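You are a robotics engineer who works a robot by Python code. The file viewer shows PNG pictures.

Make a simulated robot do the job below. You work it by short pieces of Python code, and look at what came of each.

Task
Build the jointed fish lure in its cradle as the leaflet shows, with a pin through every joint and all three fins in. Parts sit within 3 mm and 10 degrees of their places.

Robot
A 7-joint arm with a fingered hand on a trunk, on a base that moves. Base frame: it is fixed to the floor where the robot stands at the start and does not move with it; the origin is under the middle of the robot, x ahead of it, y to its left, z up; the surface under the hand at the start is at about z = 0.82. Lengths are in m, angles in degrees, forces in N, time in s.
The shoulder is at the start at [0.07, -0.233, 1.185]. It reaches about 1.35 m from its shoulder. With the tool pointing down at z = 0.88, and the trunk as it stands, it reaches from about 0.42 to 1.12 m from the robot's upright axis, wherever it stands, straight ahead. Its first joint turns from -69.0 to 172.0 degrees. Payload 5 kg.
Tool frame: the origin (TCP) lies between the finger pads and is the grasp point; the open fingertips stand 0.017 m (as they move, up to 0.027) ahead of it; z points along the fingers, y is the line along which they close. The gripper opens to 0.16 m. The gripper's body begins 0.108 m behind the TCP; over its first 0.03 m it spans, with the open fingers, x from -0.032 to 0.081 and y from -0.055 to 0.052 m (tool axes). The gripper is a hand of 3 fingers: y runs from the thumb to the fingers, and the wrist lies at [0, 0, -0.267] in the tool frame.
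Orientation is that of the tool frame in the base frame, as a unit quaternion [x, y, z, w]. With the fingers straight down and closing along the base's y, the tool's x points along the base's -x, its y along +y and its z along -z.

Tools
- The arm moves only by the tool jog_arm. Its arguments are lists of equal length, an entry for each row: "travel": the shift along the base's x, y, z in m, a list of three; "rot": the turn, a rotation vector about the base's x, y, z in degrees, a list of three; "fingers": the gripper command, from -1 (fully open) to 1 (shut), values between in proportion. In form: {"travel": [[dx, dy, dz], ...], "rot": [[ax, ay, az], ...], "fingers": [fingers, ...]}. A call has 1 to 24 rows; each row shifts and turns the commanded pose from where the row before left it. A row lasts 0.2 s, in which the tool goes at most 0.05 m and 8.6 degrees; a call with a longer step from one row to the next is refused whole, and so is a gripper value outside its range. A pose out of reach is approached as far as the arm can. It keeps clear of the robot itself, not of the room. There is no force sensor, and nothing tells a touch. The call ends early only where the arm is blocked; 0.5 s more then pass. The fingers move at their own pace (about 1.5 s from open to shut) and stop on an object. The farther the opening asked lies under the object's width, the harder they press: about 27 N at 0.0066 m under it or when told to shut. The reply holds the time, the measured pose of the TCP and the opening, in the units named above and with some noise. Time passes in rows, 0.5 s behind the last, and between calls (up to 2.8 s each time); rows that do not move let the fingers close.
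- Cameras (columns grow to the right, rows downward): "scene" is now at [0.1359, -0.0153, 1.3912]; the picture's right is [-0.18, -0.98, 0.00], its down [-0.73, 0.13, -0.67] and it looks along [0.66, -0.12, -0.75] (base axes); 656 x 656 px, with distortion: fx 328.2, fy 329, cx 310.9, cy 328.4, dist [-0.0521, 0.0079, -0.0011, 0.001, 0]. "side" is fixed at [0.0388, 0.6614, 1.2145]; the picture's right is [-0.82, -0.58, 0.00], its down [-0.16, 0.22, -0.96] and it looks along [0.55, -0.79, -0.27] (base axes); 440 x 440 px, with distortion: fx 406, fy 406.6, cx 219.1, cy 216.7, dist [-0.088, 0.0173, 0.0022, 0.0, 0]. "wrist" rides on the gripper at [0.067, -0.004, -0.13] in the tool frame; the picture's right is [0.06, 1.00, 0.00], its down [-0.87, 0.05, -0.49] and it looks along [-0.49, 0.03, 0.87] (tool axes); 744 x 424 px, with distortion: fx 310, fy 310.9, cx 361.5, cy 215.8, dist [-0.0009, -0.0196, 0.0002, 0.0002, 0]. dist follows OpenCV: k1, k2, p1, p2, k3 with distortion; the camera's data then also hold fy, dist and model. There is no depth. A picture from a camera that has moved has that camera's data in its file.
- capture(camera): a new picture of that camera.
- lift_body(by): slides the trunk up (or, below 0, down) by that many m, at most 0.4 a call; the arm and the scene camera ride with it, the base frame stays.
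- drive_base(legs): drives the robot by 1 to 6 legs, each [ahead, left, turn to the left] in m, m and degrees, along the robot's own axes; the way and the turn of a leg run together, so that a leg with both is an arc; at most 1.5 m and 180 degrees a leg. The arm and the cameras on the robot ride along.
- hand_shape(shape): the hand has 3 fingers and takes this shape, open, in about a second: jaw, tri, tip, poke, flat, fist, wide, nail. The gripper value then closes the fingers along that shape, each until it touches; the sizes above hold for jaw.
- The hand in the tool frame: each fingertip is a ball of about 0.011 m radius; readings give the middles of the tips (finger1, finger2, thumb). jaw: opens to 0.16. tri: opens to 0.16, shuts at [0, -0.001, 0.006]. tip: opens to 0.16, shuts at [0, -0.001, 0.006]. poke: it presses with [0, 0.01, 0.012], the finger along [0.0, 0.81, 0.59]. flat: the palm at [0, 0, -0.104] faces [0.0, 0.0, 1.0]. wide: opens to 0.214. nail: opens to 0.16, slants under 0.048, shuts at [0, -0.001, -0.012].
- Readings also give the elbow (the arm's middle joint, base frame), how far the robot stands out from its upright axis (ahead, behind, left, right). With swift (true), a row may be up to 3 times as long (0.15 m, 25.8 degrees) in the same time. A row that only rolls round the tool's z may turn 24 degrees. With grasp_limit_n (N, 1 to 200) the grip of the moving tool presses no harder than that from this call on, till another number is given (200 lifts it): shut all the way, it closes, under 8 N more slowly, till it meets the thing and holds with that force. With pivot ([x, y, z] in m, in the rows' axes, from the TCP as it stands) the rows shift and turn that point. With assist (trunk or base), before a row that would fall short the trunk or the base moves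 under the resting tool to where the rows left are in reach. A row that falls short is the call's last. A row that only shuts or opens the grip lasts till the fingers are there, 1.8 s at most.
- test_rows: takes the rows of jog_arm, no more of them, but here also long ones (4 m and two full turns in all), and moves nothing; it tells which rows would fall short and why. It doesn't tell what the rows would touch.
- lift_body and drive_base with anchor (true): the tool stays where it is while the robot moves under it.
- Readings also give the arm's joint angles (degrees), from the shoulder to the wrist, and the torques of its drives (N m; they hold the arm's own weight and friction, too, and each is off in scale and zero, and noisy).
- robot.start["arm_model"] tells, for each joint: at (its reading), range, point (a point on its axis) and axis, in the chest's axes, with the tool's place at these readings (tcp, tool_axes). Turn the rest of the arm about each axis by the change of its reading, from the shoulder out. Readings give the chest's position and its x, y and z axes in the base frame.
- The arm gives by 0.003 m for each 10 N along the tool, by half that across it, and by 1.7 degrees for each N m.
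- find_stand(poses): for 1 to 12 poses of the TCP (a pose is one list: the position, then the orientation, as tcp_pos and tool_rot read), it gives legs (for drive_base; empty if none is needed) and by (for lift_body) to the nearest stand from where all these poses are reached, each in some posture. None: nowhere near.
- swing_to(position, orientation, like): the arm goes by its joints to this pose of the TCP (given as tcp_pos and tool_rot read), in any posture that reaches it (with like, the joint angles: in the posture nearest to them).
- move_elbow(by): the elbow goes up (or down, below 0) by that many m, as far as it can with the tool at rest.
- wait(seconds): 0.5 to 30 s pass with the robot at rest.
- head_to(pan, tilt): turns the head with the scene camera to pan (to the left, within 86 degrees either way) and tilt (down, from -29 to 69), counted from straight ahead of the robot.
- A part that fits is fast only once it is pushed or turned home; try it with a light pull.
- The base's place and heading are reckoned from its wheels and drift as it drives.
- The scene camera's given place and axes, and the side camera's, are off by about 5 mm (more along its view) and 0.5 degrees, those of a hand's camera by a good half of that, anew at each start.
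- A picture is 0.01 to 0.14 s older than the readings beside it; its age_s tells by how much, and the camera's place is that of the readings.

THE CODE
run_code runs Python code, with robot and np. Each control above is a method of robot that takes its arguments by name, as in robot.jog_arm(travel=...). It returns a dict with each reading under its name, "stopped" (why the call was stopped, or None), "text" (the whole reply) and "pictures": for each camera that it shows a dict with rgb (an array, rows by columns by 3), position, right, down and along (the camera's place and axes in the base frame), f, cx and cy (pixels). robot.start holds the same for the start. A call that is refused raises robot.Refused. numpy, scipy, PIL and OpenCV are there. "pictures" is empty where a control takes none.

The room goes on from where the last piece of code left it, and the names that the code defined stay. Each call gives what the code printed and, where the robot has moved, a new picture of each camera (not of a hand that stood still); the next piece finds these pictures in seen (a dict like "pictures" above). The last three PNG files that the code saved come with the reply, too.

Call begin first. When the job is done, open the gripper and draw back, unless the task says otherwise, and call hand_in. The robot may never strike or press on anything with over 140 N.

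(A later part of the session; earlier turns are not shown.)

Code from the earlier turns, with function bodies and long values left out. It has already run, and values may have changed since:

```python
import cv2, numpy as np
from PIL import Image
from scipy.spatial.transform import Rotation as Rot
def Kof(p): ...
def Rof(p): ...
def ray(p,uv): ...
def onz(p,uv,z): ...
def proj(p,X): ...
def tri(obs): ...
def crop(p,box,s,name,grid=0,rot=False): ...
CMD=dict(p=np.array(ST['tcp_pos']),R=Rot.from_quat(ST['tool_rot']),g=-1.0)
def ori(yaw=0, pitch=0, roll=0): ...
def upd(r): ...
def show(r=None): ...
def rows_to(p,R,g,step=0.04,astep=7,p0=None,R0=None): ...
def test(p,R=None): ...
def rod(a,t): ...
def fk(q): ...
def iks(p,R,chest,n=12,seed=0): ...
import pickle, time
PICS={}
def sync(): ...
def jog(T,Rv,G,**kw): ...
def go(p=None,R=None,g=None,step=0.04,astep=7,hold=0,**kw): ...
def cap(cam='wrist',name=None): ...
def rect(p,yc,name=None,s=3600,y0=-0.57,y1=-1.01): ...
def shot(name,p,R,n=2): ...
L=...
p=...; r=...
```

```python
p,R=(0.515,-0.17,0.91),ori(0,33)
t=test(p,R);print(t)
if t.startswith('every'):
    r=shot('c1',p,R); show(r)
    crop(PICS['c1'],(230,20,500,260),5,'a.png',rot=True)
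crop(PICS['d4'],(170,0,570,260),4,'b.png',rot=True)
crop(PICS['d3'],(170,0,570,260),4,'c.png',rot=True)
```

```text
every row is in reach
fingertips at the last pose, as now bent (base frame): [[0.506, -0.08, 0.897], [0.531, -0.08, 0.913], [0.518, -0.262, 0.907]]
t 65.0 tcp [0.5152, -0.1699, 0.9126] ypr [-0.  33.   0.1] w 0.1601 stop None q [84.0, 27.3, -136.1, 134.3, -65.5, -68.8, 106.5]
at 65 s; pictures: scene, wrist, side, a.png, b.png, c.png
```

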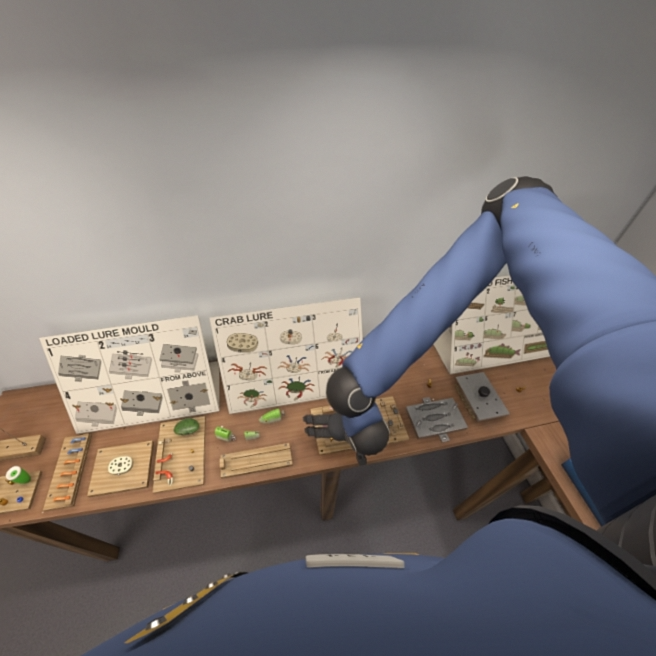

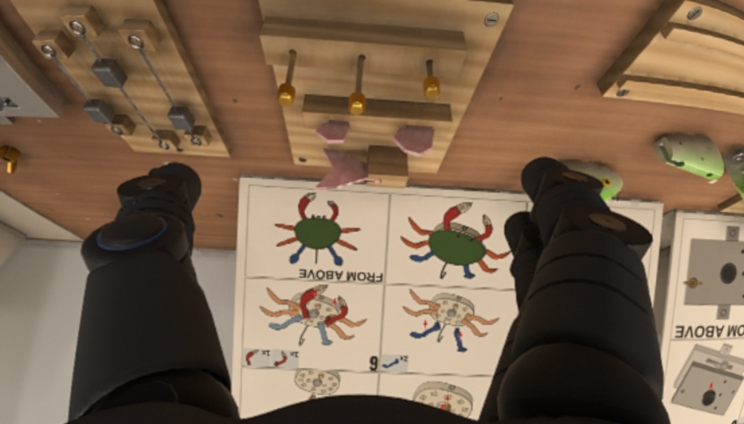

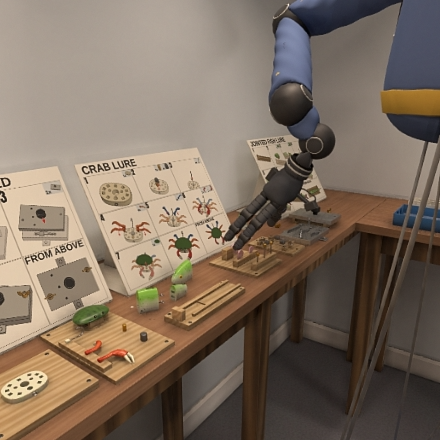

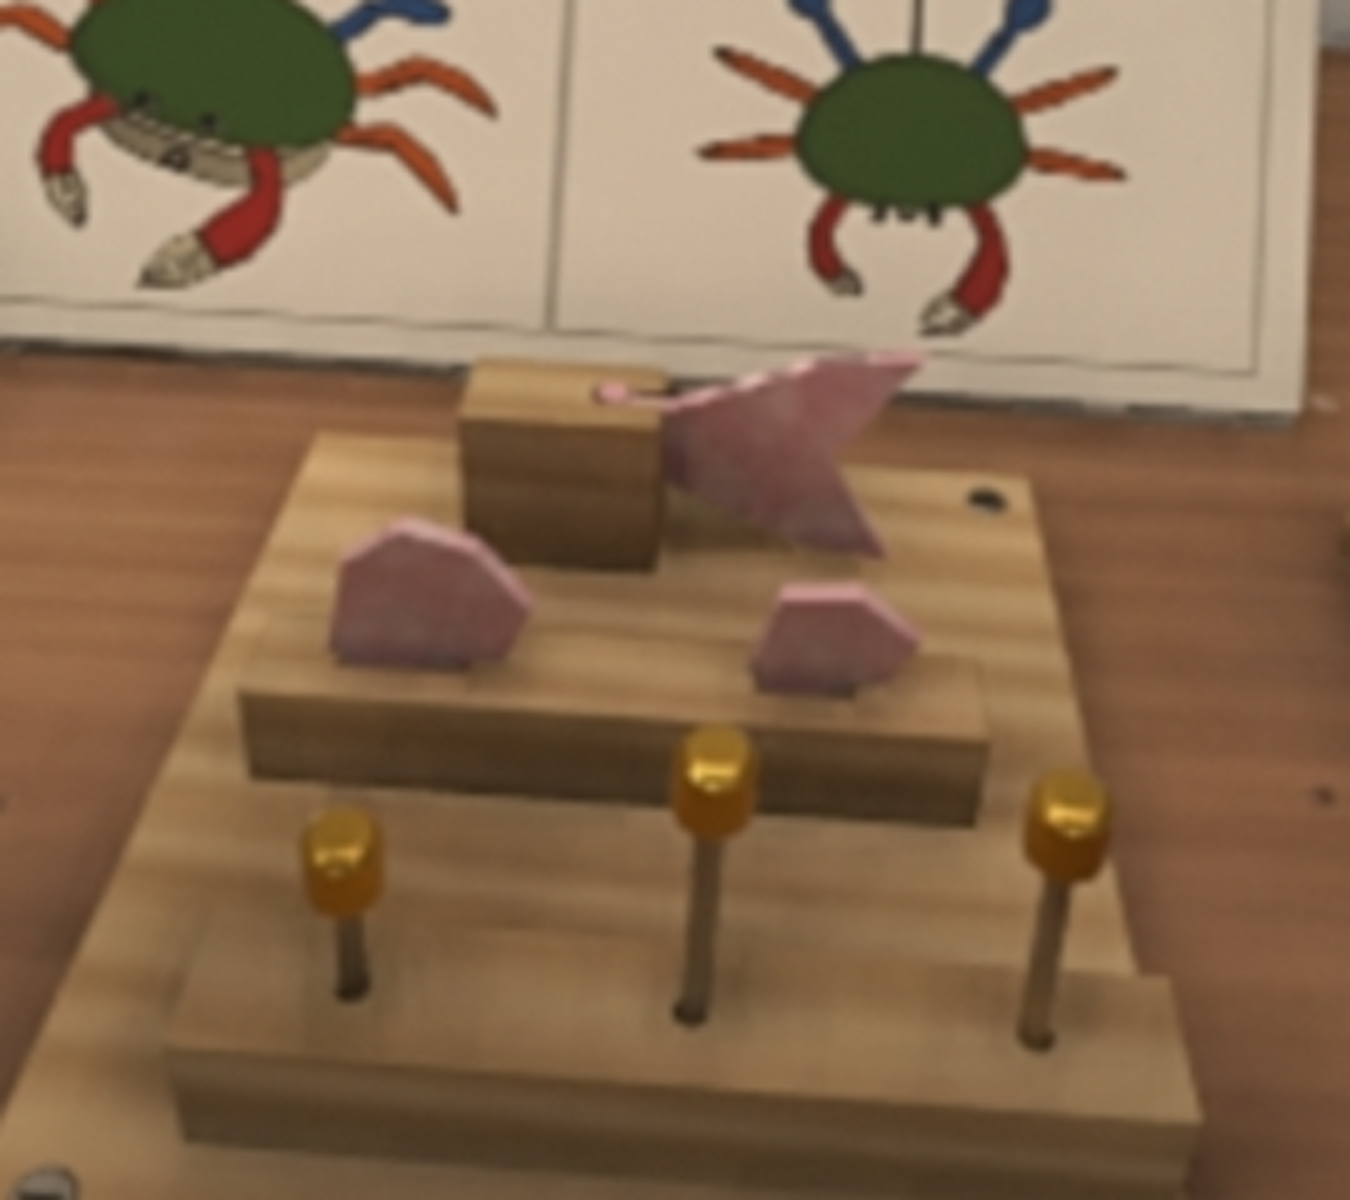

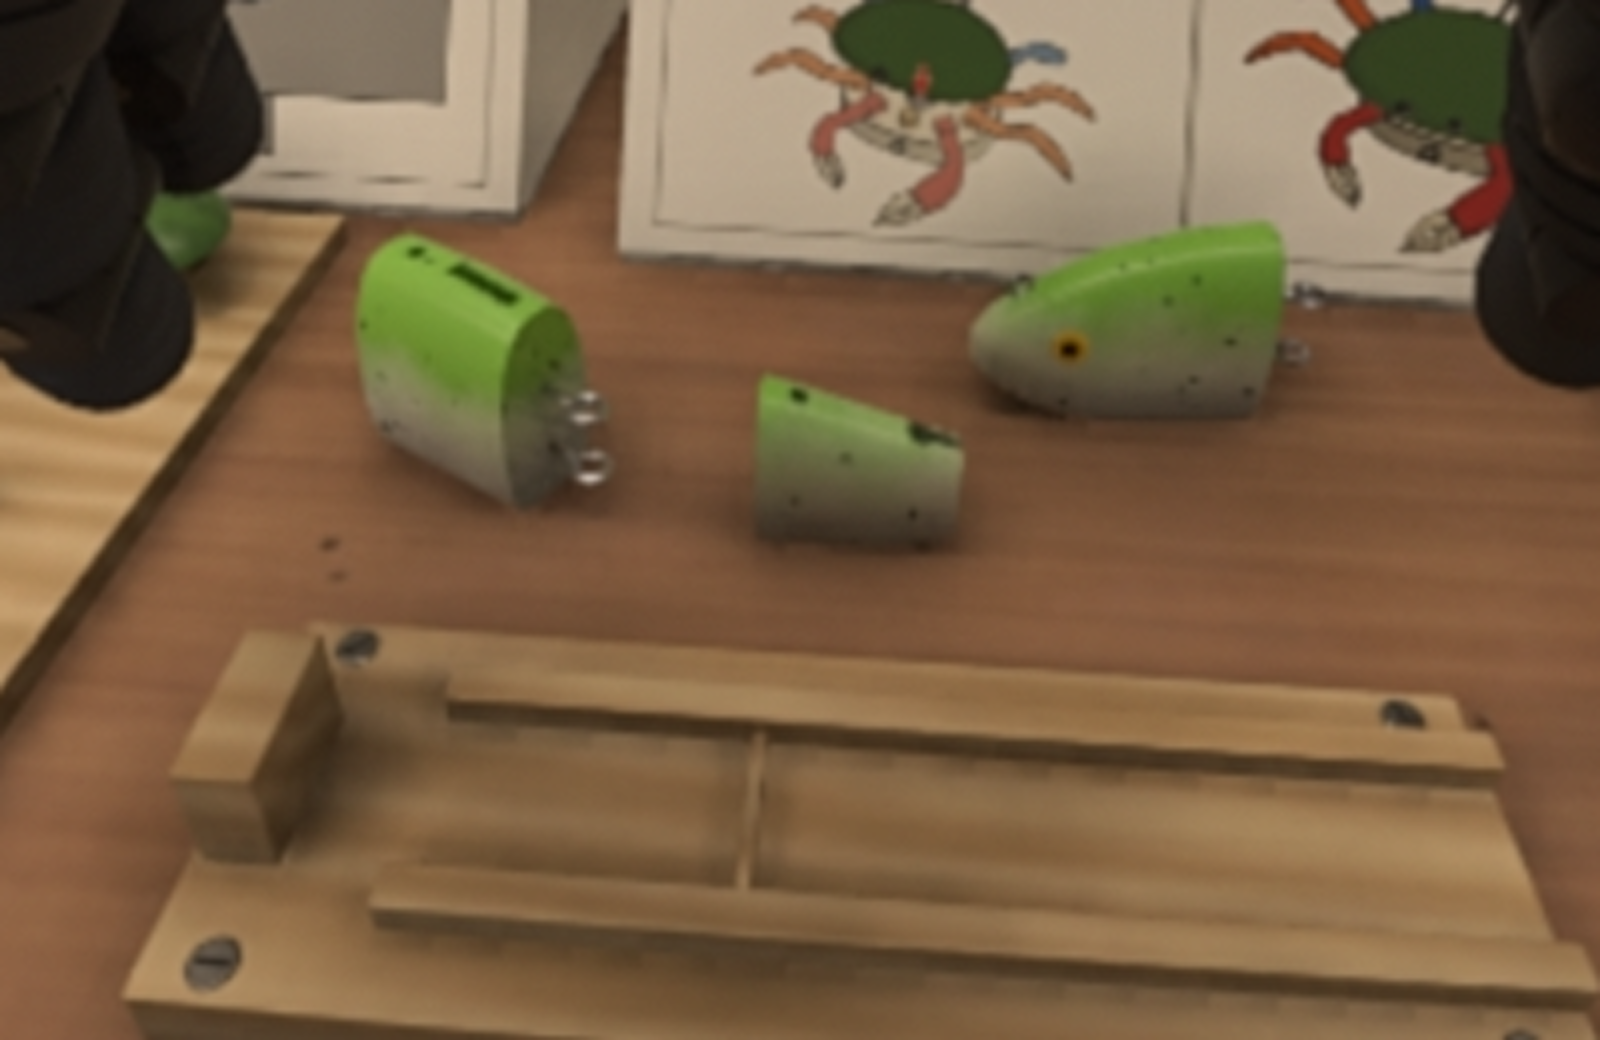

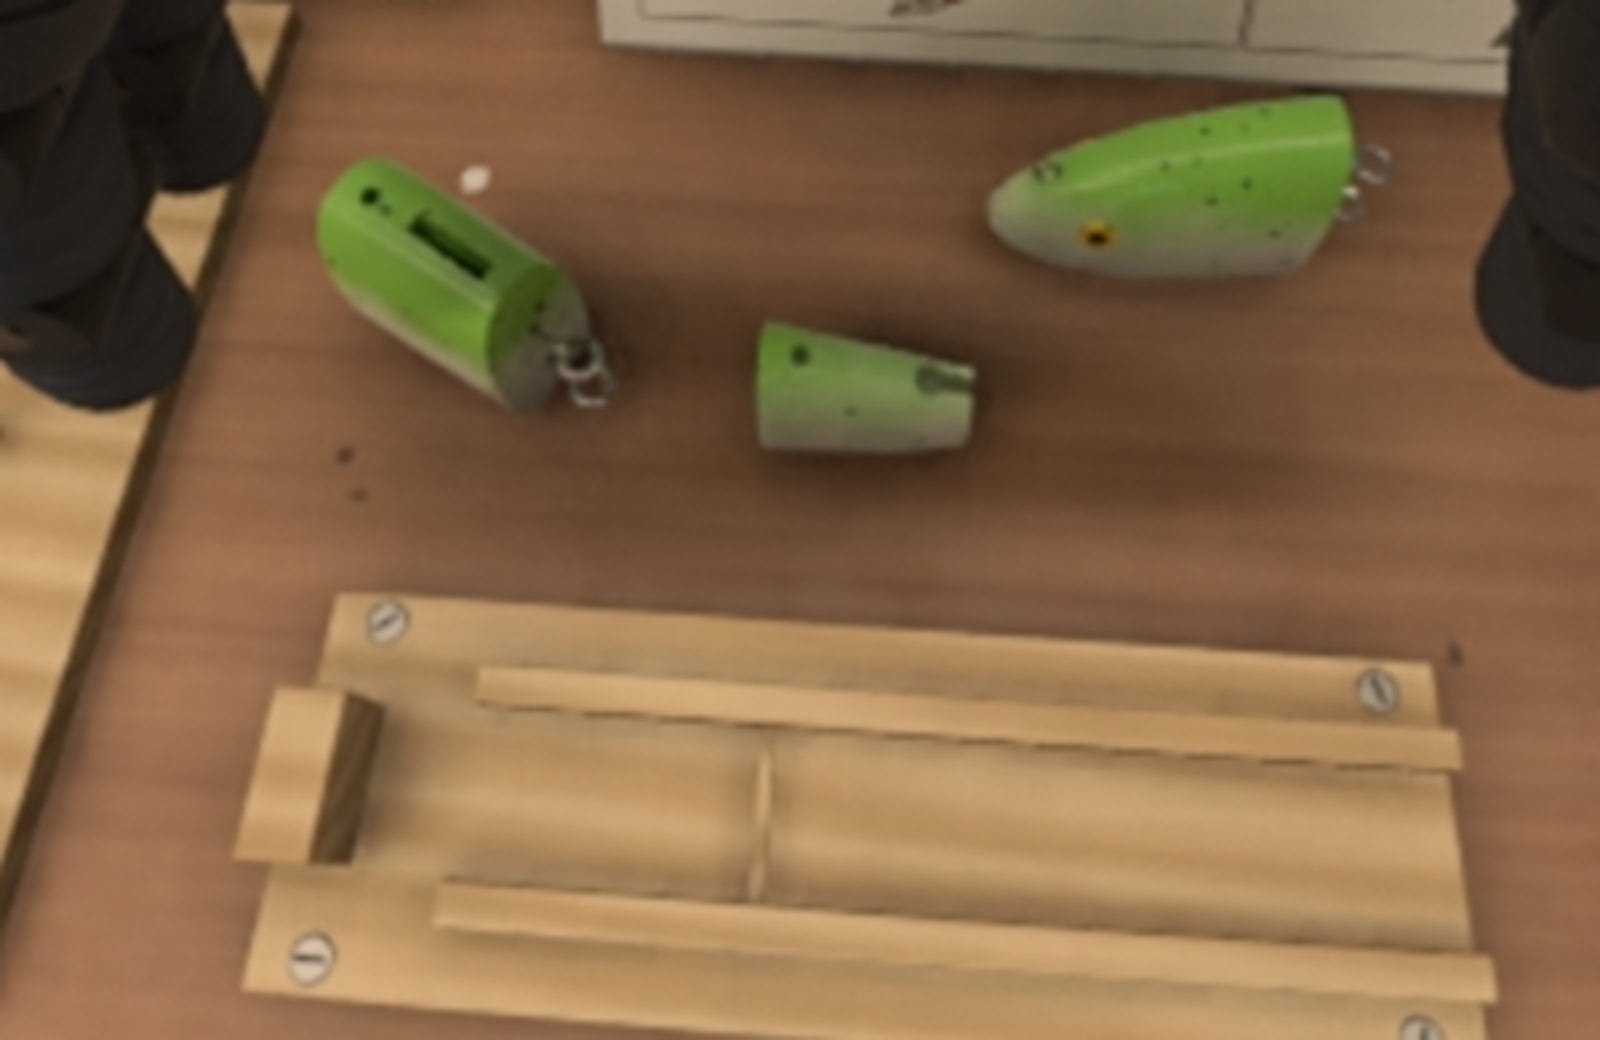

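```python
names=[n for n in PICS if n[0] in 'cdot' or n in('s3a','s3b')]
print(names)
# nominal hand-eye from readings
HE=[]
for n in names:
    p=PICS[n];Rt=Rot.from_quat(p['quat'])
    HE.append(np.r_[Rt.inv().apply(p['position']-p['tcp']),(Rt.inv()*Rot.from_matrix(Rof(p).T)).as_rotvec(degrees=True)])
HE=np.array(HE);print(HE.mean(0),HE.std(0))
stack=np.array([cv2.cvtColor(PICS[n]['rgb'],cv2.COLOR_RGB2GRAY) for n in names])
fm=(np.percentile(stack,90,axis=0)<75).astype(np.uint8); fm=cv2.dilate(cv2.morphologyEx(fm,cv2.MORPH_OPEN,np.ones((7,7))),np.ones((21,21)))
MASK=(1-fm)*255
sift=cv2.SIFT_create(contrastThreshold=0.02)
F={}
for n in names:
    g=cv2.cvtColor(PICS[n]['rgb'],cv2.COLOR_RGB2GRAY)
    g2=cv2.resize(g,None,fx=2,fy=2,interpolation=cv2.INTER_CUBIC)
    k,d=sift.detectAndCompute(g2,cv2.resize(MASK,None,fx=2,fy=2,interpolation=cv2.INTER_NEAREST))
    uv=(np.array([a.pt for a in k])-0.25+0.5)/2-0.5
    sz=np.array([a.size for a in k])/2
    m=sz<9
    d=np.sqrt(d/d.sum(1,keepdims=True))
    F[n]=(uv[m],d[m],ray(PICS[n],uv[m]))
print({n:len(F[n][0]) for n in names})
pairs=[]
for i,a in enumerate(names):
    for b in names[i+1:]:
        ua,da,ra=F[a];ub,db,rb=F[b]
        Sm=da@db.T; j=Sm.argmax(1); back=Sm.argmax(0)
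        srt=np.sort(Sm,1); d1=np.sqrt(np.maximum(2-2*srt[:,-1],0));d2=np.sqrt(np.maximum(2-2*srt[:,-2],0))
        for ia in np.where((back[j]==np.arange(len(j)))&(d1<0.8*d2))[0]:
            X,e=tri([(PICS[a],ua[ia]),(PICS[b],ub[j[ia]])])
            if max(e)<5 and 0.8<X[2]<1.1 and 0.4<X[0]<0.85: pairs.append(((a,ia),(b,j[ia])))
print(len(pairs))
par={}
def find(x):
    while par.setdefault(x,x)!=x: x=par[x]
    return x
for a,b in pairs: par[find(a)]=find(b)
tr={}
for x in list(par): tr.setdefault(find(x),[]).append(x)
TR=[]
for t in tr.values():
    if len(t)>=3 and len({a for a,_ in t})==len(t):
        X,e=tri([(PICS[a],F[a][0][i]) for a,i in t])
        if max(e)<6: TR.append((X,[(a,F[a][0][i]) for a,i in t]))
print(len(TR),sum(len(t[1]) for t in TR))
```

```text
['o1', 'o2', 's3a', 's3b', 'tr0', 'tr1', 'c2', 'c3', 'c4', 'c5', 'c6', 'c7', 'd0', 'd1', 'd2', 'd3', 'd4', 'd5', 'd6', 'c0', 'c1']
[  0.0666  -0.0047  -0.1301 -23.6152 -22.1438  84.3546] [0.0009 0.0009 0.0006 0.0852 0.083  0.0932]
{'o1': 1661, 'o2': 1717, 's3a': 653, 's3b': 1140, 'tr0': 1580, 'tr1': 1153, 'c2': 1608, 'c3': 1194, 'c4': 865, 'c5': 839, 'c6': 867, 'c7': 723, 'd0': 1254, 'd1': 791, 'd2': 1107, 'd3': 944, 'd4': 1281, 'd5': 763, 'd6': 1313, 'c0': 1466, 'c1': 1548}
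14444
1312 6051
at 65 s; pictures: none, as the robot has not moved
```

```python
from scipy.sparse import lil_matrix
idx={n:i for i,n in enumerate(names)}
oi=np.array([idx[a] for t in TR for a,_ in t[1]]);oj=np.array([j for j,t in enumerate(TR) for _ in t[1]]);ouv=np.array([u for t in TR for _,u in t[1]])
X0=np.array([t[0] for t in TR])
W=PICS['d3'];k1,k2,p1,p2,k3=W['dist']
def pj(Xc,dk=(0,0,0,0)):
    x=Xc[:,0]/Xc[:,2];y=Xc[:,1]/Xc[:,2];r2=x*x+y*y;f=1+(k1+dk[3])*r2+k2*r2*r2
    xd=x*f+2*p1*x*y+p2*(r2+2*x*x);yd=y*f+p1*(r2+2*y*y)+2*p2*x*y
    return np.c_[(W['f']+dk[0])*xd+W['cx']+dk[1],(W['fy']+dk[0])*yd+W['cy']+dk[2]]
def ba(src,sp=0.0005,sr=0.1,intr=False):
    N=len(names)
    if src=='pic':
        Cp=np.array([PICS[n]['position'] for n in names]);Cr=Rot.from_matrix(np.array([Rof(PICS[n]).T for n in names]))
    else:
        Rt=Rot.from_quat([PICS[n]['quat'] for n in names]);m=HE.mean(0)
        Cp=np.array([PICS[n]['tcp'] for n in names])+Rt.apply(m[:3]);Cr=Rt*Rot.from_rotvec(m[3:],degrees=True)
    def f(x):
        he=x[:6];dk=x[6:10];dp=x[10:10+6*N].reshape(N,6);X=x[10+6*N:].reshape(-1,3)/1000
        cp=Cp+Cr.apply(he[:3]/1000)+dp[:,:3]/1000; cr=Rot.from_rotvec(dp[:,3:],degrees=True)*Cr*Rot.from_rotvec(he[3:],degrees=True)
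        M=cr.as_matrix()
        Xc=np.einsum('nji,nj->ni',M[oi],X[oj]-cp[oi])
        e=(pj(Xc,dk)-ouv); 
        n=np.linalg.norm(e,axis=1,keepdims=True)/0.25
        e=e/0.25*np.sqrt(np.log1p(n*n/4)*4/(n*n+1e-9))
        return np.r_[e.ravel(),(dp/np.r_[[sp*1000]*3,[sr]*3]).ravel(),dk/(np.array([3,3,3,0.02]) if intr else 1e-4)]
    x=np.r_[np.zeros(10+6*N),X0.ravel()*1000]
    no=len(oi);S=lil_matrix((2*no+6*N+4,len(x)),dtype=int)
    for c in (0,1):
        r=2*np.arange(no)+c
        for k in range(10): S[r,k]=1
        for k in range(6): S[r,10+6*oi+k]=1
        for k in range(3): S[r,10+6*N+3*oj+k]=1
    for k in range(6*N): S[2*no+k,10+k]=1
    for k in range(4): S[2*no+6*N+k,6+k]=1
    from scipy.optimize._numdiff import approx_derivative,group_columns
    import scipy.sparse as sps, scipy.sparse.linalg as spl
    S=S.tocsr();g=group_columns(S);lam=1e-4;c=np.sum(f(x)**2)
    for it in range(25):
        J=approx_derivative(f,x,method='2-point',abs_step=1e-5,sparsity=(S,g));r=f(x);H=(J.T@J).tocsc()
        dx=spl.spsolve(H+lam*sps.eye(len(x)).tocsc(),-J.T@r,permc_spec='MMD_AT_PLUS_A');c2=np.sum(f(x+dx)**2)
        if c2<c:
            x=x+dx;d=c-c2;c=c2
            if d<0.3:break
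        else: lam*=30
    dp=x[10:10+6*N].reshape(N,6)
    print(src,'cost',round(c),'he',x[:6],'dk',x[6:10],'pose resid std',dp.std(0),'med px',np.median(np.abs(f(x)[:2*no]))*.25)
    return x,dp
t0=time.time()
xa,dpa=ba('pic');xb,dpb=ba('tcp');xc,dpc=ba('pic',intr=True);print(time.time()-t0)
for n,a,b,h in zip(names,dpa,dpb,HE): print(n,a.round(2),b.round(2),((h-HE.mean(0))[:3]*1000).round(1))
```

```text
pic cost 12396 he [ 1.3267  1.7672 -6.9007  0.0018 -0.0553  0.1348] dk [ 0. -0. -0. -0.] pose resid std [0.435  0.6517 0.5832 0.0919 0.0582 0.05  ] med px 0.1179617614189821
tcp cost 14773 he [ 2.3569  3.9801 -8.848  -0.0262  0.0716 -0.0869] dk [ 0.     -0.     -0.     -0.0001] pose resid std [0.8333 0.9826 0.6097 0.096  0.1015 0.0627] med px 0.1353224118650081
pic cost 12165 he [ 0.9456  1.5928 -6.6433  0.0625 -0.0982  0.1287] dk [-0.1044 -0.564  -0.5806 -0.    ] pose resid std [0.4164 0.6556 0.5431 0.0856 0.0562 0.0444] med px 0.11708632241966252
25.51724123954773
o1 [ 0.81 -0.   -0.27  0.02  0.05 -0.  ] [-1.28 -0.44  0.43  0.01  0.03  0.09] [ 0.6 -0.6 -0.8]
o2 [ 0.1  -1.22  0.27  0.11  0.07 -0.06] [-1.26 -1.19  0.55  0.02 -0.07  0.14] [ 0.8 -0.7 -0.3]
s3a [ 0.09 -0.07 -0.29 -0.08  0.05 -0.05] [ 0.21  0.5  -0.68  0.04 -0.01 -0.07] [ 0.  -0.3  0.4]
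s3b [ 0.48  0.5   1.29 -0.1   0.09 -0.09] [-0.23 -0.39  0.29 -0.02 -0.01  0.05] [ 0.1 -1.6  0.7]
tr0 [-0.21  0.04  0.27 -0.19  0.06 -0.03] [-0.51  1.7   0.29 -0.16 -0.08 -0.13] [-0.4  0.9  0.1]
tr1 [-0.67 -0.32 -0.82  0.02  0.    0.03] [ 0.71 -2.28  1.05  0.23  0.27  0.11] [-0.7 -1.8 -0.3]
c2 [-0.08  0.1  -0.46  0.01  0.01 -0.02] [-0.36 -0.17 -0.21  0.05 -0.11  0.01] [-1.4 -0.6 -0.2]
c3 [-0.59 -0.64 -0.4   0.14  0.12  0.06] [ 0.93  0.06 -0.26  0.05  0.03 -0.02] [-0.1 -0.7 -0.1]
c4 [-0.77 -1.45 -0.38  0.1   0.16  0.12] [-1.72 -1.33 -1.12  0.18 -0.2   0.05] [0.2 1.3 0.1]
c5 [-0.37  0.88  0.25 -0.08  0.07  0.05] [ 0.67  0.26  0.99 -0.19  0.01 -0.04] [ 1.9 -0.3 -0.6]
c6 [-0.39  0.13  0.47  0.08 -0.03 -0.02] [ 0.48  0.72 -0.27  0.01  0.   -0.  ] [ 0.3 -0.5  0.7]
c7 [ 0.03 -0.34  0.27  0.11  0.   -0.02] [ 0.2   0.24 -0.41  0.07 -0.1  -0.05] [-0.8  0.   0.9]
d0 [0.46 1.53 0.71 0.09 0.04 0.02] [ 0.98  1.19 -0.25  0.15 -0.02 -0.01] [ 2.6 -0.2  0.3]
d1 [-0.06  0.16 -0.76  0.15  0.02 -0.03] [-0.6   1.55  0.16  0.11 -0.09 -0.  ] [-0.2  1.1 -1.2]
d2 [-0.02  0.54  0.6   0.09 -0.13 -0.04] [ 0.01  1.03 -0.06  0.04 -0.09 -0.06] [-0.1  0.   0.7]
d3 [0.57 0.58 0.55 0.   0.11 0.02] [-0.47  0.96  0.9  -0.01  0.2   0.08] [-0.6  0.2 -0.2]
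d4 [-0.85 -0.46  0.23  0.04  0.01  0.06] [-0.64  0.75  0.59  0.08 -0.01  0.02] [-0.4  1.5 -0.2]
d5 [-0.17  0.21 -0.53  0.05  0.03 -0.04] [-1.2   0.29  0.36 -0.05  0.   -0.02] [-0.5  0.2 -0.8]
d6 [0.28 0.09 0.05 0.02 0.06 0.05] [-0.65 -0.25  0.49  0.14 -0.04 -0.04] [-0.9 -0.2 -0.1]
c0 [-0.22 -0.48  0.13 -0.07  0.    0.01] [ 0.84  1.33 -0.75  0.02  0.1   0.01] [-0.4  1.4  0.8]
c1 [ 0.13 -0.41 -1.24 -0.13  0.01 -0.05] [ 1.27  0.94 -0.94  0.02 -0.08  0.  ] [-0.1  0.9 -0.1]
at 65 s; pictures: none, as the robot has not moved
```

```python
HEX=xa[:6].copy()
def cal(p):
    q=dict(p);Cr=Rot.from_matrix(Rof(p).T)
    q['position']=np.array(p['position'])+Cr.apply(HEX[:3]/1000);M=(Cr*Rot.from_rotvec(HEX[3:],degrees=True)).as_matrix()
    q['right'],q['down'],q['along']=M.T
    return q
go((0.52,-0.1,0.99),ori(0,0))
go((0.5,0.1,1.05),ori(60,0))
print(test((0.33,0.3,1.08),ori(125,0)))
r=go((0.33,0.3,1.08),ori(125,0)); show(r)
tiles=[];tw=[]
for sh in ('jaw','tri','tip','nail'):
    r=upd(robot.hand_shape(shape=sh)); CMD['g']=-1
    print(sh,r['grip_width'],r['fingertips'])
    for g in (0.4,0.7,0.85,1.0):
        r=go(g=g,hold=1,grasp_limit_n=10); print('  ',g,r['grip_width'],r['fingertips'])
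        if g==0.85:
            s=cap('side');u=proj(s,np.array(r['tcp_pos'])+[0,0,0.06]);tiles.append(crop(s,(int(u[0])-75,int(u[1])-90,int(u[0])+75,int(u[1])+90),2.5,None))
            w=cap(name='sh_'+sh);tw.append(crop(w,(250,130,480,400),1.6,None))
Image.fromarray(np.clip(np.hstack(tiles)*1.6,0,255).astype(np.uint8)).save('a.png');Image.fromarray(np.clip(np.hstack(tw)*1.8,0,255).astype(np.uint8)).save('b.png')
```

```text
every row is in reach
fingertips at the last pose, as now bent (base frame): [[0.265, 0.236, 1.074], [0.248, 0.261, 1.074], [0.406, 0.353, 1.076]]
t 72.6 tcp [0.3309, 0.3004, 1.0786] ypr [125.2   0.2  -0.3] w 0.1601 stop None q [100.5, -20.1, -106.3, 116.5, -67.9, -0.4, 10.1]
jaw 0.1601 [[0.0153, 0.09, 0.0061], [-0.0148, 0.0903, 0.0058], [0.0002, -0.0919, 0.0052]]
   0.4 0.048 [[0.0155, 0.0344, 0.0068], [-0.0152, 0.034, 0.0062], [-0.0003, -0.0359, 0.0055]]
   0.7 0.0238 [[0.0151, 0.0221, 0.0057], [-0.0156, 0.0219, 0.0065], [-0.0001, -0.0217, 0.0055]]
   0.85 0.0116 [[0.015, 0.0139, 0.0062], [-0.0142, 0.0137, 0.0058], [0.0001, -0.0167, 0.0042]]
   1.0 0.0001 [[0.0157, 0.0055, 0.0048], [-0.0147, 0.0053, 0.0051], [-0.0006, -0.0073, 0.0034]]
tri 0.159 [[0.0145, 0.0836, 0.0087], [-0.0149, 0.0833, 0.009], [0.0006, -0.0854, 0.0069]]
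   0.4 0.0484 [[0.0149, 0.0331, 0.0056], [-0.0157, 0.0328, 0.0058], [0.0003, -0.0357, 0.0052]]
   0.7 0.0239 [[0.0149, 0.0217, 0.0052], [-0.0144, 0.0223, 0.0066], [0.0004, -0.0233, 0.0036]]
   0.85 0.0129 [[0.0152, 0.0172, 0.0061], [-0.015, 0.0166, 0.0061], [0.0005, -0.0182, 0.0053]]
   1.0 0.0 [[0.0149, 0.0068, 0.0043], [-0.0151, 0.006, 0.0046], [-0.0006, -0.0061, 0.0026]]
tip 0.1603 [[0.015, 0.087, 0.0082], [-0.0149, 0.0869, 0.0078], [-0.0001, -0.0873, 0.0068]]
   0.4 0.0481 [[0.0154, 0.0331, 0.0059], [-0.0145, 0.0343, 0.0054], [0.0004, -0.0361, 0.0058]]
   0.7 0.0228 [[0.0149, 0.0216, 0.0066], [-0.0143, 0.022, 0.0068], [0.0003, -0.0233, 0.0047]]
   0.85 0.0132 [[0.0152, 0.0163, 0.0058], [-0.015, 0.0156, 0.0058], [0.0007, -0.019, 0.0051]]
   1.0 0.0001 [[0.0147, 0.0069, 0.0054], [-0.0156, 0.0072, 0.0045], [0.0003, -0.0055, 0.0042]]
nail 0.1599 [[0.0151, 0.0845, 0.0095], [-0.015, 0.0851, 0.0087], [-0.0003, -0.0861, 0.0078]]
   0.4 0.0487 [[0.0156, 0.0347, -0.0115], [-0.0147, 0.0339, -0.0115], [-0.0002, -0.0364, -0.012]]
   0.7 0.0235 [[0.0153, 0.0223, -0.0124], [-0.0151, 0.0219, -0.0127], [-0.0002, -0.0232, -0.0143]]
   0.85 0.0117 [[0.0152, 0.0155, -0.0109], [-0.0155, 0.0164, -0.0107], [0.0002, -0.0173, -0.0134]]
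   1.0 0.0 [[0.0151, 0.0047, -0.0133], [-0.0156, 0.0057, -0.0134], [0.0003, -0.0082, -0.0152]]
at 103 s; pictures: scene, wrist, side, a.png, b.png
```

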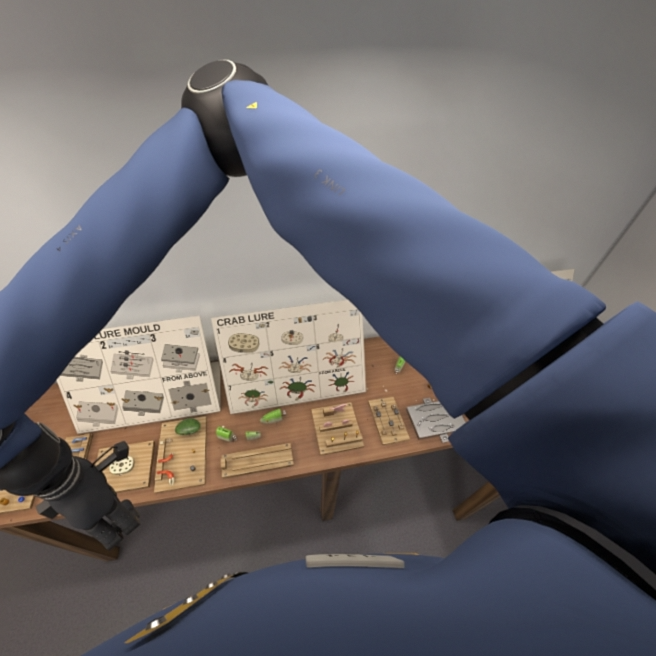

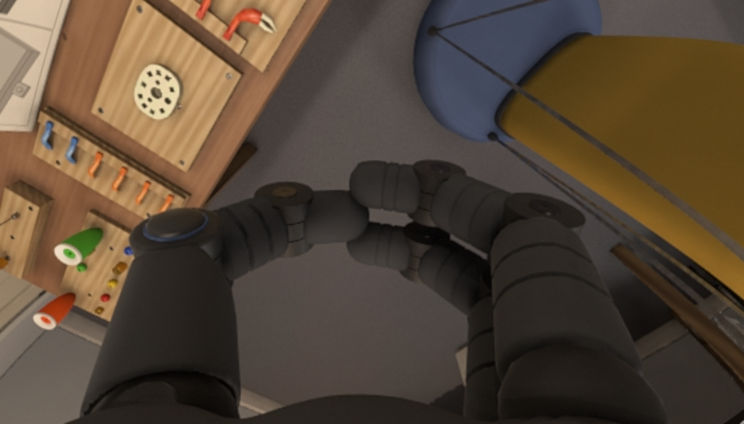

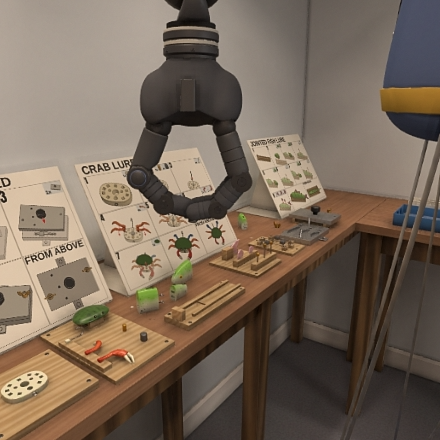

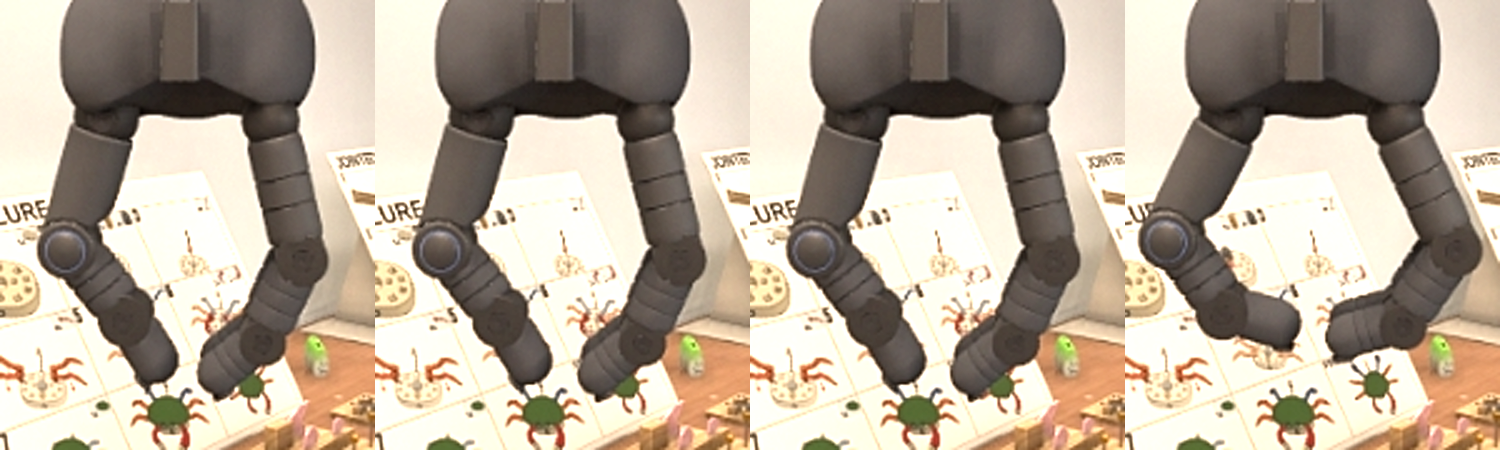

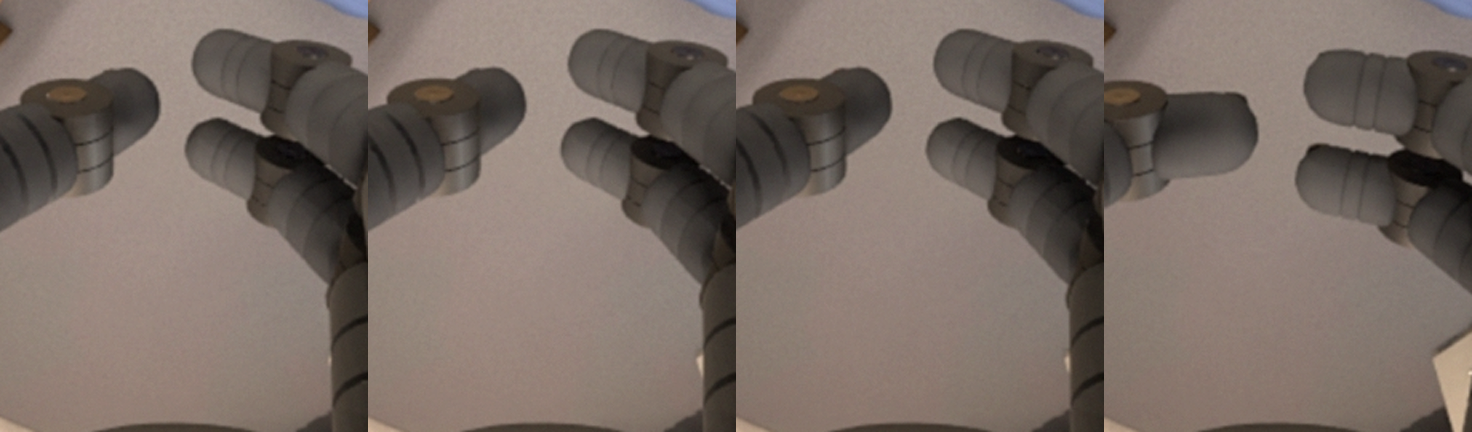

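```python
upd(robot.hand_shape(shape='jaw')); CMD['g']=-1
def setpose(p,pos,Rm):
    q=dict(p);q['position']=np.array(pos);q['right'],q['down'],q['along']=np.array(Rm).T;return q
def refined(x):
    N=len(names);dp=x[10:10+6*N].reshape(N,6);out={}
    for i,n in enumerate(names):
        q=cal(PICS[n]); out[n]=setpose(q,q['position']+dp[i,:3]/1000,(Rot.from_rotvec(dp[i,3:],degrees=True)*Rot.from_matrix(Rof(q).T)).as_matrix())
    return out,x[10+6*N:].reshape(-1,3)/1000
C,XM=refined(xa)
def pt(n,box,s,X,Y,rot=True):
    # pixel in an enlarged crop -> image pixel
    x0,y0,x1,y1=box
    return (C[n],((x1-(X+.5)/s-.5),(y1-(Y+.5)/s-.5))) if rot else (C[n],(x0+(X+.5)/s-.5,y0+(Y+.5)/s-.5))
B=(170,0,570,260)
def t2(name,a,b):
    X,e=tri([pt('d4',B,4,*a),pt('d3',B,4,*b)]);print(name,X,e);return X
t2('screw far L',(358,648),(387,622));t2('screw near L',(213,962),(312,957));t2('screw far R',(1402,715),(1377,690))
t2('stop top near-right',(250,781),(309,862));t2('stop top far-right',(323,634),(350,691));t2('stop top near-left',(172,777),(236,859));t2('stop bottom near-right',(280,862),(351,864))
t2('rail far, inner top L',(447,700),(476,700));t2('rail far inner top R',(1503,767),(1462,767));t2('rail near outer top L',(369,903),(436,925));t2('rail near outer R',(1599,990),(1497,1001))
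t2('plate far R',(1453,695),(1432,662));t2('plate near L',(125,998),(244,990))
t2('table spot',(330,544),(345,455));t2('table spot',(337,576),(358,495))
t2('head eye',(1070,348),(1098,235));t2('head ring',(1020,288),(1047,171));t2('head eye up',(1306,296),(1372,163));t2('head eye low',(1293,352),(1347,205))
t2('s2 hole',(416,252),(371,196));t2('s2 eye up',(586,408),(577,357));t2('s2 eye low',(591,467),(592,386));t2('s2 slot f',(452,268),(417,222));t2('s2 slot r',(516,299),(484,273))
t2('s4 hole',(799,396),(800,355));t2('s4 key',(920,431),(928,380))
B1=(230,20,500,260);B2=(190,20,530,300)
def t3(name,a,b):
    X,e=tri([pt('c1',B1,5,*a),pt('tr1',B2,4,*b)]);print(name,X,e);return X
t3('pinA',(343,862),(451,886));t3('pinB',(714,783),(690,883));t3('pinC',(1067,826),(923,899));t3('holeB',(690,1015),(681,912));t3('holeC',(1036,1040),(895,928))
t3('bead',(610,392),(618,369));t3('tail up',(925,357),(870,356));t3('tail low',(886,558),(832,442));t3('fin1 rear',(533,603),(567,603));t3('fin2 rear',(920,640),(848,622))
t3('bar',(1202,1118),(991,986));t3('finbar',(987,738),(889,677));t3('trayscrew',(986,499),(915,378))
```

```text
screw far L [0.5054 0.1575 0.8315] [0.1, 0.1]
screw near L [0.4554 0.1578 0.8318] [0.1, 0.1]
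screw far R [ 0.5042 -0.0128  0.8327] [0.1, 0.1]
stop top near-right [0.4686 0.1544 0.8514] [0.3, 0.3]
stop top far-right [0.492  0.154  0.8516] [0.3, 0.3]
stop top near-left [0.4683 0.165  0.8515] [0.1, 0.1]
stop bottom near-right [0.4684 0.1542 0.8332] [0.0, 0.0]
rail far, inner top L [0.4934 0.1381 0.8363] [0.1, 0.1]
rail far inner top R [ 0.4926 -0.023   0.8372] [0.2, 0.2]
rail near outer top L [0.4612 0.1379 0.838 ] [0.5, 0.4]
rail near outer R [ 0.4604 -0.0226  0.8374] [0.3, 0.3]
plate far R [ 0.5094 -0.0233  0.8316] [0.2, 0.2]
plate near L [0.4503 0.1673 0.8314] [0.1, 0.1]
table spot [0.5374 0.1771 0.8197] [0.1, 0.1]
table spot [0.5298 0.1726 0.8198] [0.0, 0.0]
head eye [0.5831 0.0325 0.8415] [0.1, 0.1]
head ring [0.592  0.0434 0.85  ] [0.0, 0.0]
head eye up [ 0.5993 -0.0207  0.8469] [0.2, 0.3]
head eye low [ 0.5975 -0.0205  0.8328] [0.3, 0.4]
s2 hole [0.571  0.1652 0.8655] [0.2, 0.2]
s2 eye up [0.5505 0.1285 0.8462] [0.2, 0.2]
s2 eye low [0.5503 0.1284 0.8313] [0.0, 0.0]
s2 slot f [0.5665 0.1563 0.8653] [0.6, 0.6]
s2 slot r [0.5574 0.1419 0.8657] [0.3, 0.3]
s4 hole [0.5513 0.0881 0.8515] [0.0, 0.0]
s4 key [0.5501 0.0651 0.8456] [0.0, 0.1]
pinA [ 0.4861 -0.1382  0.8631] [0.2, 0.1]
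pinB [ 0.4874 -0.1739  0.8755] [0.3, 0.2]
pinC [ 0.4876 -0.2073  0.8726] [0.5, 0.4]
holeB [ 0.4861 -0.1728  0.8437] [0.4, 0.3]
holeC [ 0.4858 -0.2079  0.8439] [0.1, 0.1]
bead [ 0.5789 -0.1555  0.8566] [0.2, 0.2]
tail up [ 0.5798 -0.2024  0.8654] [0.3, 0.3]
tail low [ 0.5796 -0.1999  0.8274] [0.0, 0.0]
fin1 rear [ 0.5331 -0.1502  0.8552] [0.2, 0.2]
fin2 rear [ 0.5334 -0.1993  0.8526] [0.6, 0.5]
bar [ 0.4782 -0.2228  0.8444] [0.3, 0.2]
finbar [ 0.5266 -0.2079  0.8436] [0.3, 0.3]
trayscrew [ 0.5955 -0.2177  0.8281] [0.2, 0.2]
at 104 s; pictures: scene, wrist, side
```

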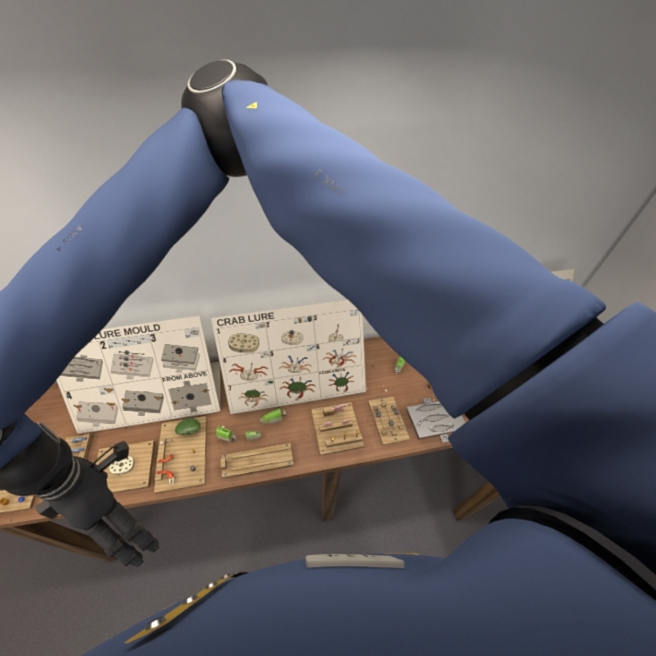

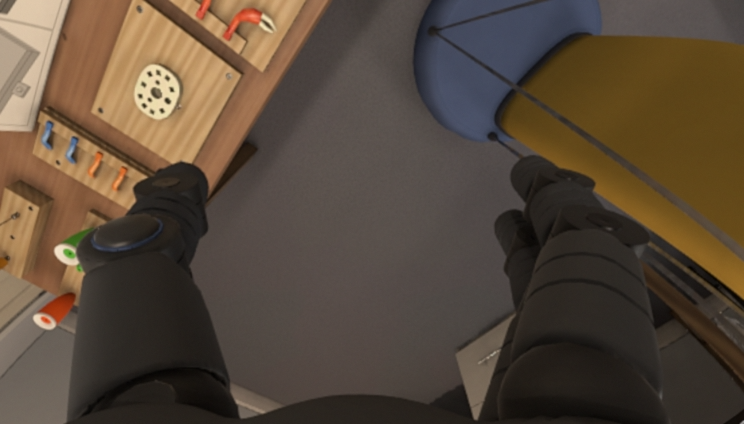

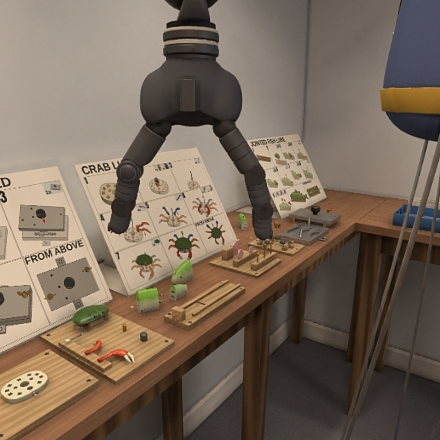

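```python
def gw(w): return float(np.clip(1-w/0.08,-1,1))
m=(XM[:,0]>0.63)&(XM[:,2]>0.83)&(XM[:,1]<0.13)&(XM[:,1]>-0.27)
A=np.c_[np.ones(m.sum()),XM[m,2]-0.82,XM[m,1]];w=np.ones(m.sum())
for it in range(10):
    LP=np.linalg.lstsq(A*w[:,None],XM[m,0]*w,rcond=None)[0];e=A@LP-XM[m,0];w=1/np.sqrt(1+(e/0.001)**2)
print('leaflet x=',LP,m.sum(),np.median(abs(e)))
def planeview(p,o,u,v,ur,vr,s=4000,name=None,grid=0.01,gain=1.0):
    us=np.arange(ur[0],ur[1],np.sign(ur[1]-ur[0])/s);vs=np.arange(vr[0],vr[1],np.sign(vr[1]-vr[0])/s)
    X=np.array(o)+us[None,:,None]*np.array(u)+vs[:,None,None]*np.array(v)
    Xc=(X.reshape(-1,3)-p['position'])@Rof(p).T
    x=Xc[:,0]/Xc[:,2];y=Xc[:,1]/Xc[:,2];r2=x*x+y*y;d=p['dist'];f=1+d[0]*r2+d[1]*r2*r2
    uv=np.stack([p['f']*(x*f+2*d[2]*x*y+d[3]*(r2+2*x*x))+p['cx'],p['fy']*(y*f+d[2]*(r2+2*y*y)+2*d[3]*x*y)+p['cy']],-1).reshape(len(vs),len(us),2).astype(np.float32)
    im=cv2.remap(p['rgb'],uv[...,0],uv[...,1],cv2.INTER_CUBIC)
    im=np.clip(im*float(gain),0,255).astype(np.uint8)
    if grid:
        gu=np.arange(np.ceil(min(ur)/grid),np.floor(max(ur)/grid)+1)*grid;gv=np.arange(np.ceil(min(vr)/grid),np.floor(max(vr)/grid)+1)*grid
        for a in gu:
            U=int(round(abs(a-ur[0])*s));cv2.putText(im,'%d'%round(a*1000),(U-12,12),0,0.38,(255,255,0),1)
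            for b in gv:
                V=int(round(abs(b-vr[0])*s));cv2.drawMarker(im,(U,V),(0,255,255),cv2.MARKER_CROSS,4,1)
        for b in gv:
            V=int(round(abs(b-vr[0])*s));cv2.putText(im,'%d'%round(b*1000),(0,V+4),0,0.38,(255,255,0),1)
    if name: Image.fromarray(im).save(name)
    return im
def top(p,z,yr,xr,s=6000,name=None,**kw):
    # robot's view: +y to the left, +x up
    return planeview(p,(0,0,z),(0,1,0),(1,0,0),(max(yr),min(yr)),(max(xr),min(xr)),s,name,**kw)
def save(ims,name,ax=1):
    Image.fromarray(np.concatenate(ims,ax)).save(name)
T=[]
for wd in (0.036,0.02):
    r=go(g=gw(wd),hold=1);print(r['grip_width'],r['fingertips']);s=cap('side');Rt=Rot.from_quat(r['tool_rot'])
    T.append(planeview(s,r['tcp_pos'],Rt.apply([0,1,0]),Rt.apply([0,0,1]),(-0.09,0.09),(-0.13,0.03),4000,gain=1.4))
    cap(name='jaw%d'%(wd*1000))
save(T,'a.png')
save([top(C[n],0.8425,(0.20,-0.04),(0.53,0.62),6000) for n in ('d3','c6')],'b.png',0)
```

```text
leaflet x= [0.6303 0.5789 0.0074] 804 0.0003373371527158886
0.0381 [[0.0145, 0.0275, 0.0059], [-0.0154, 0.0268, 0.0058], [-0.0001, -0.031, 0.0041]]
0.0223 [[0.014, 0.0201, 0.0043], [-0.0158, 0.0199, 0.0054], [-0.0001, -0.0206, 0.004]]
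at 108 s; pictures: scene, wrist, side, a.png, b.png
```

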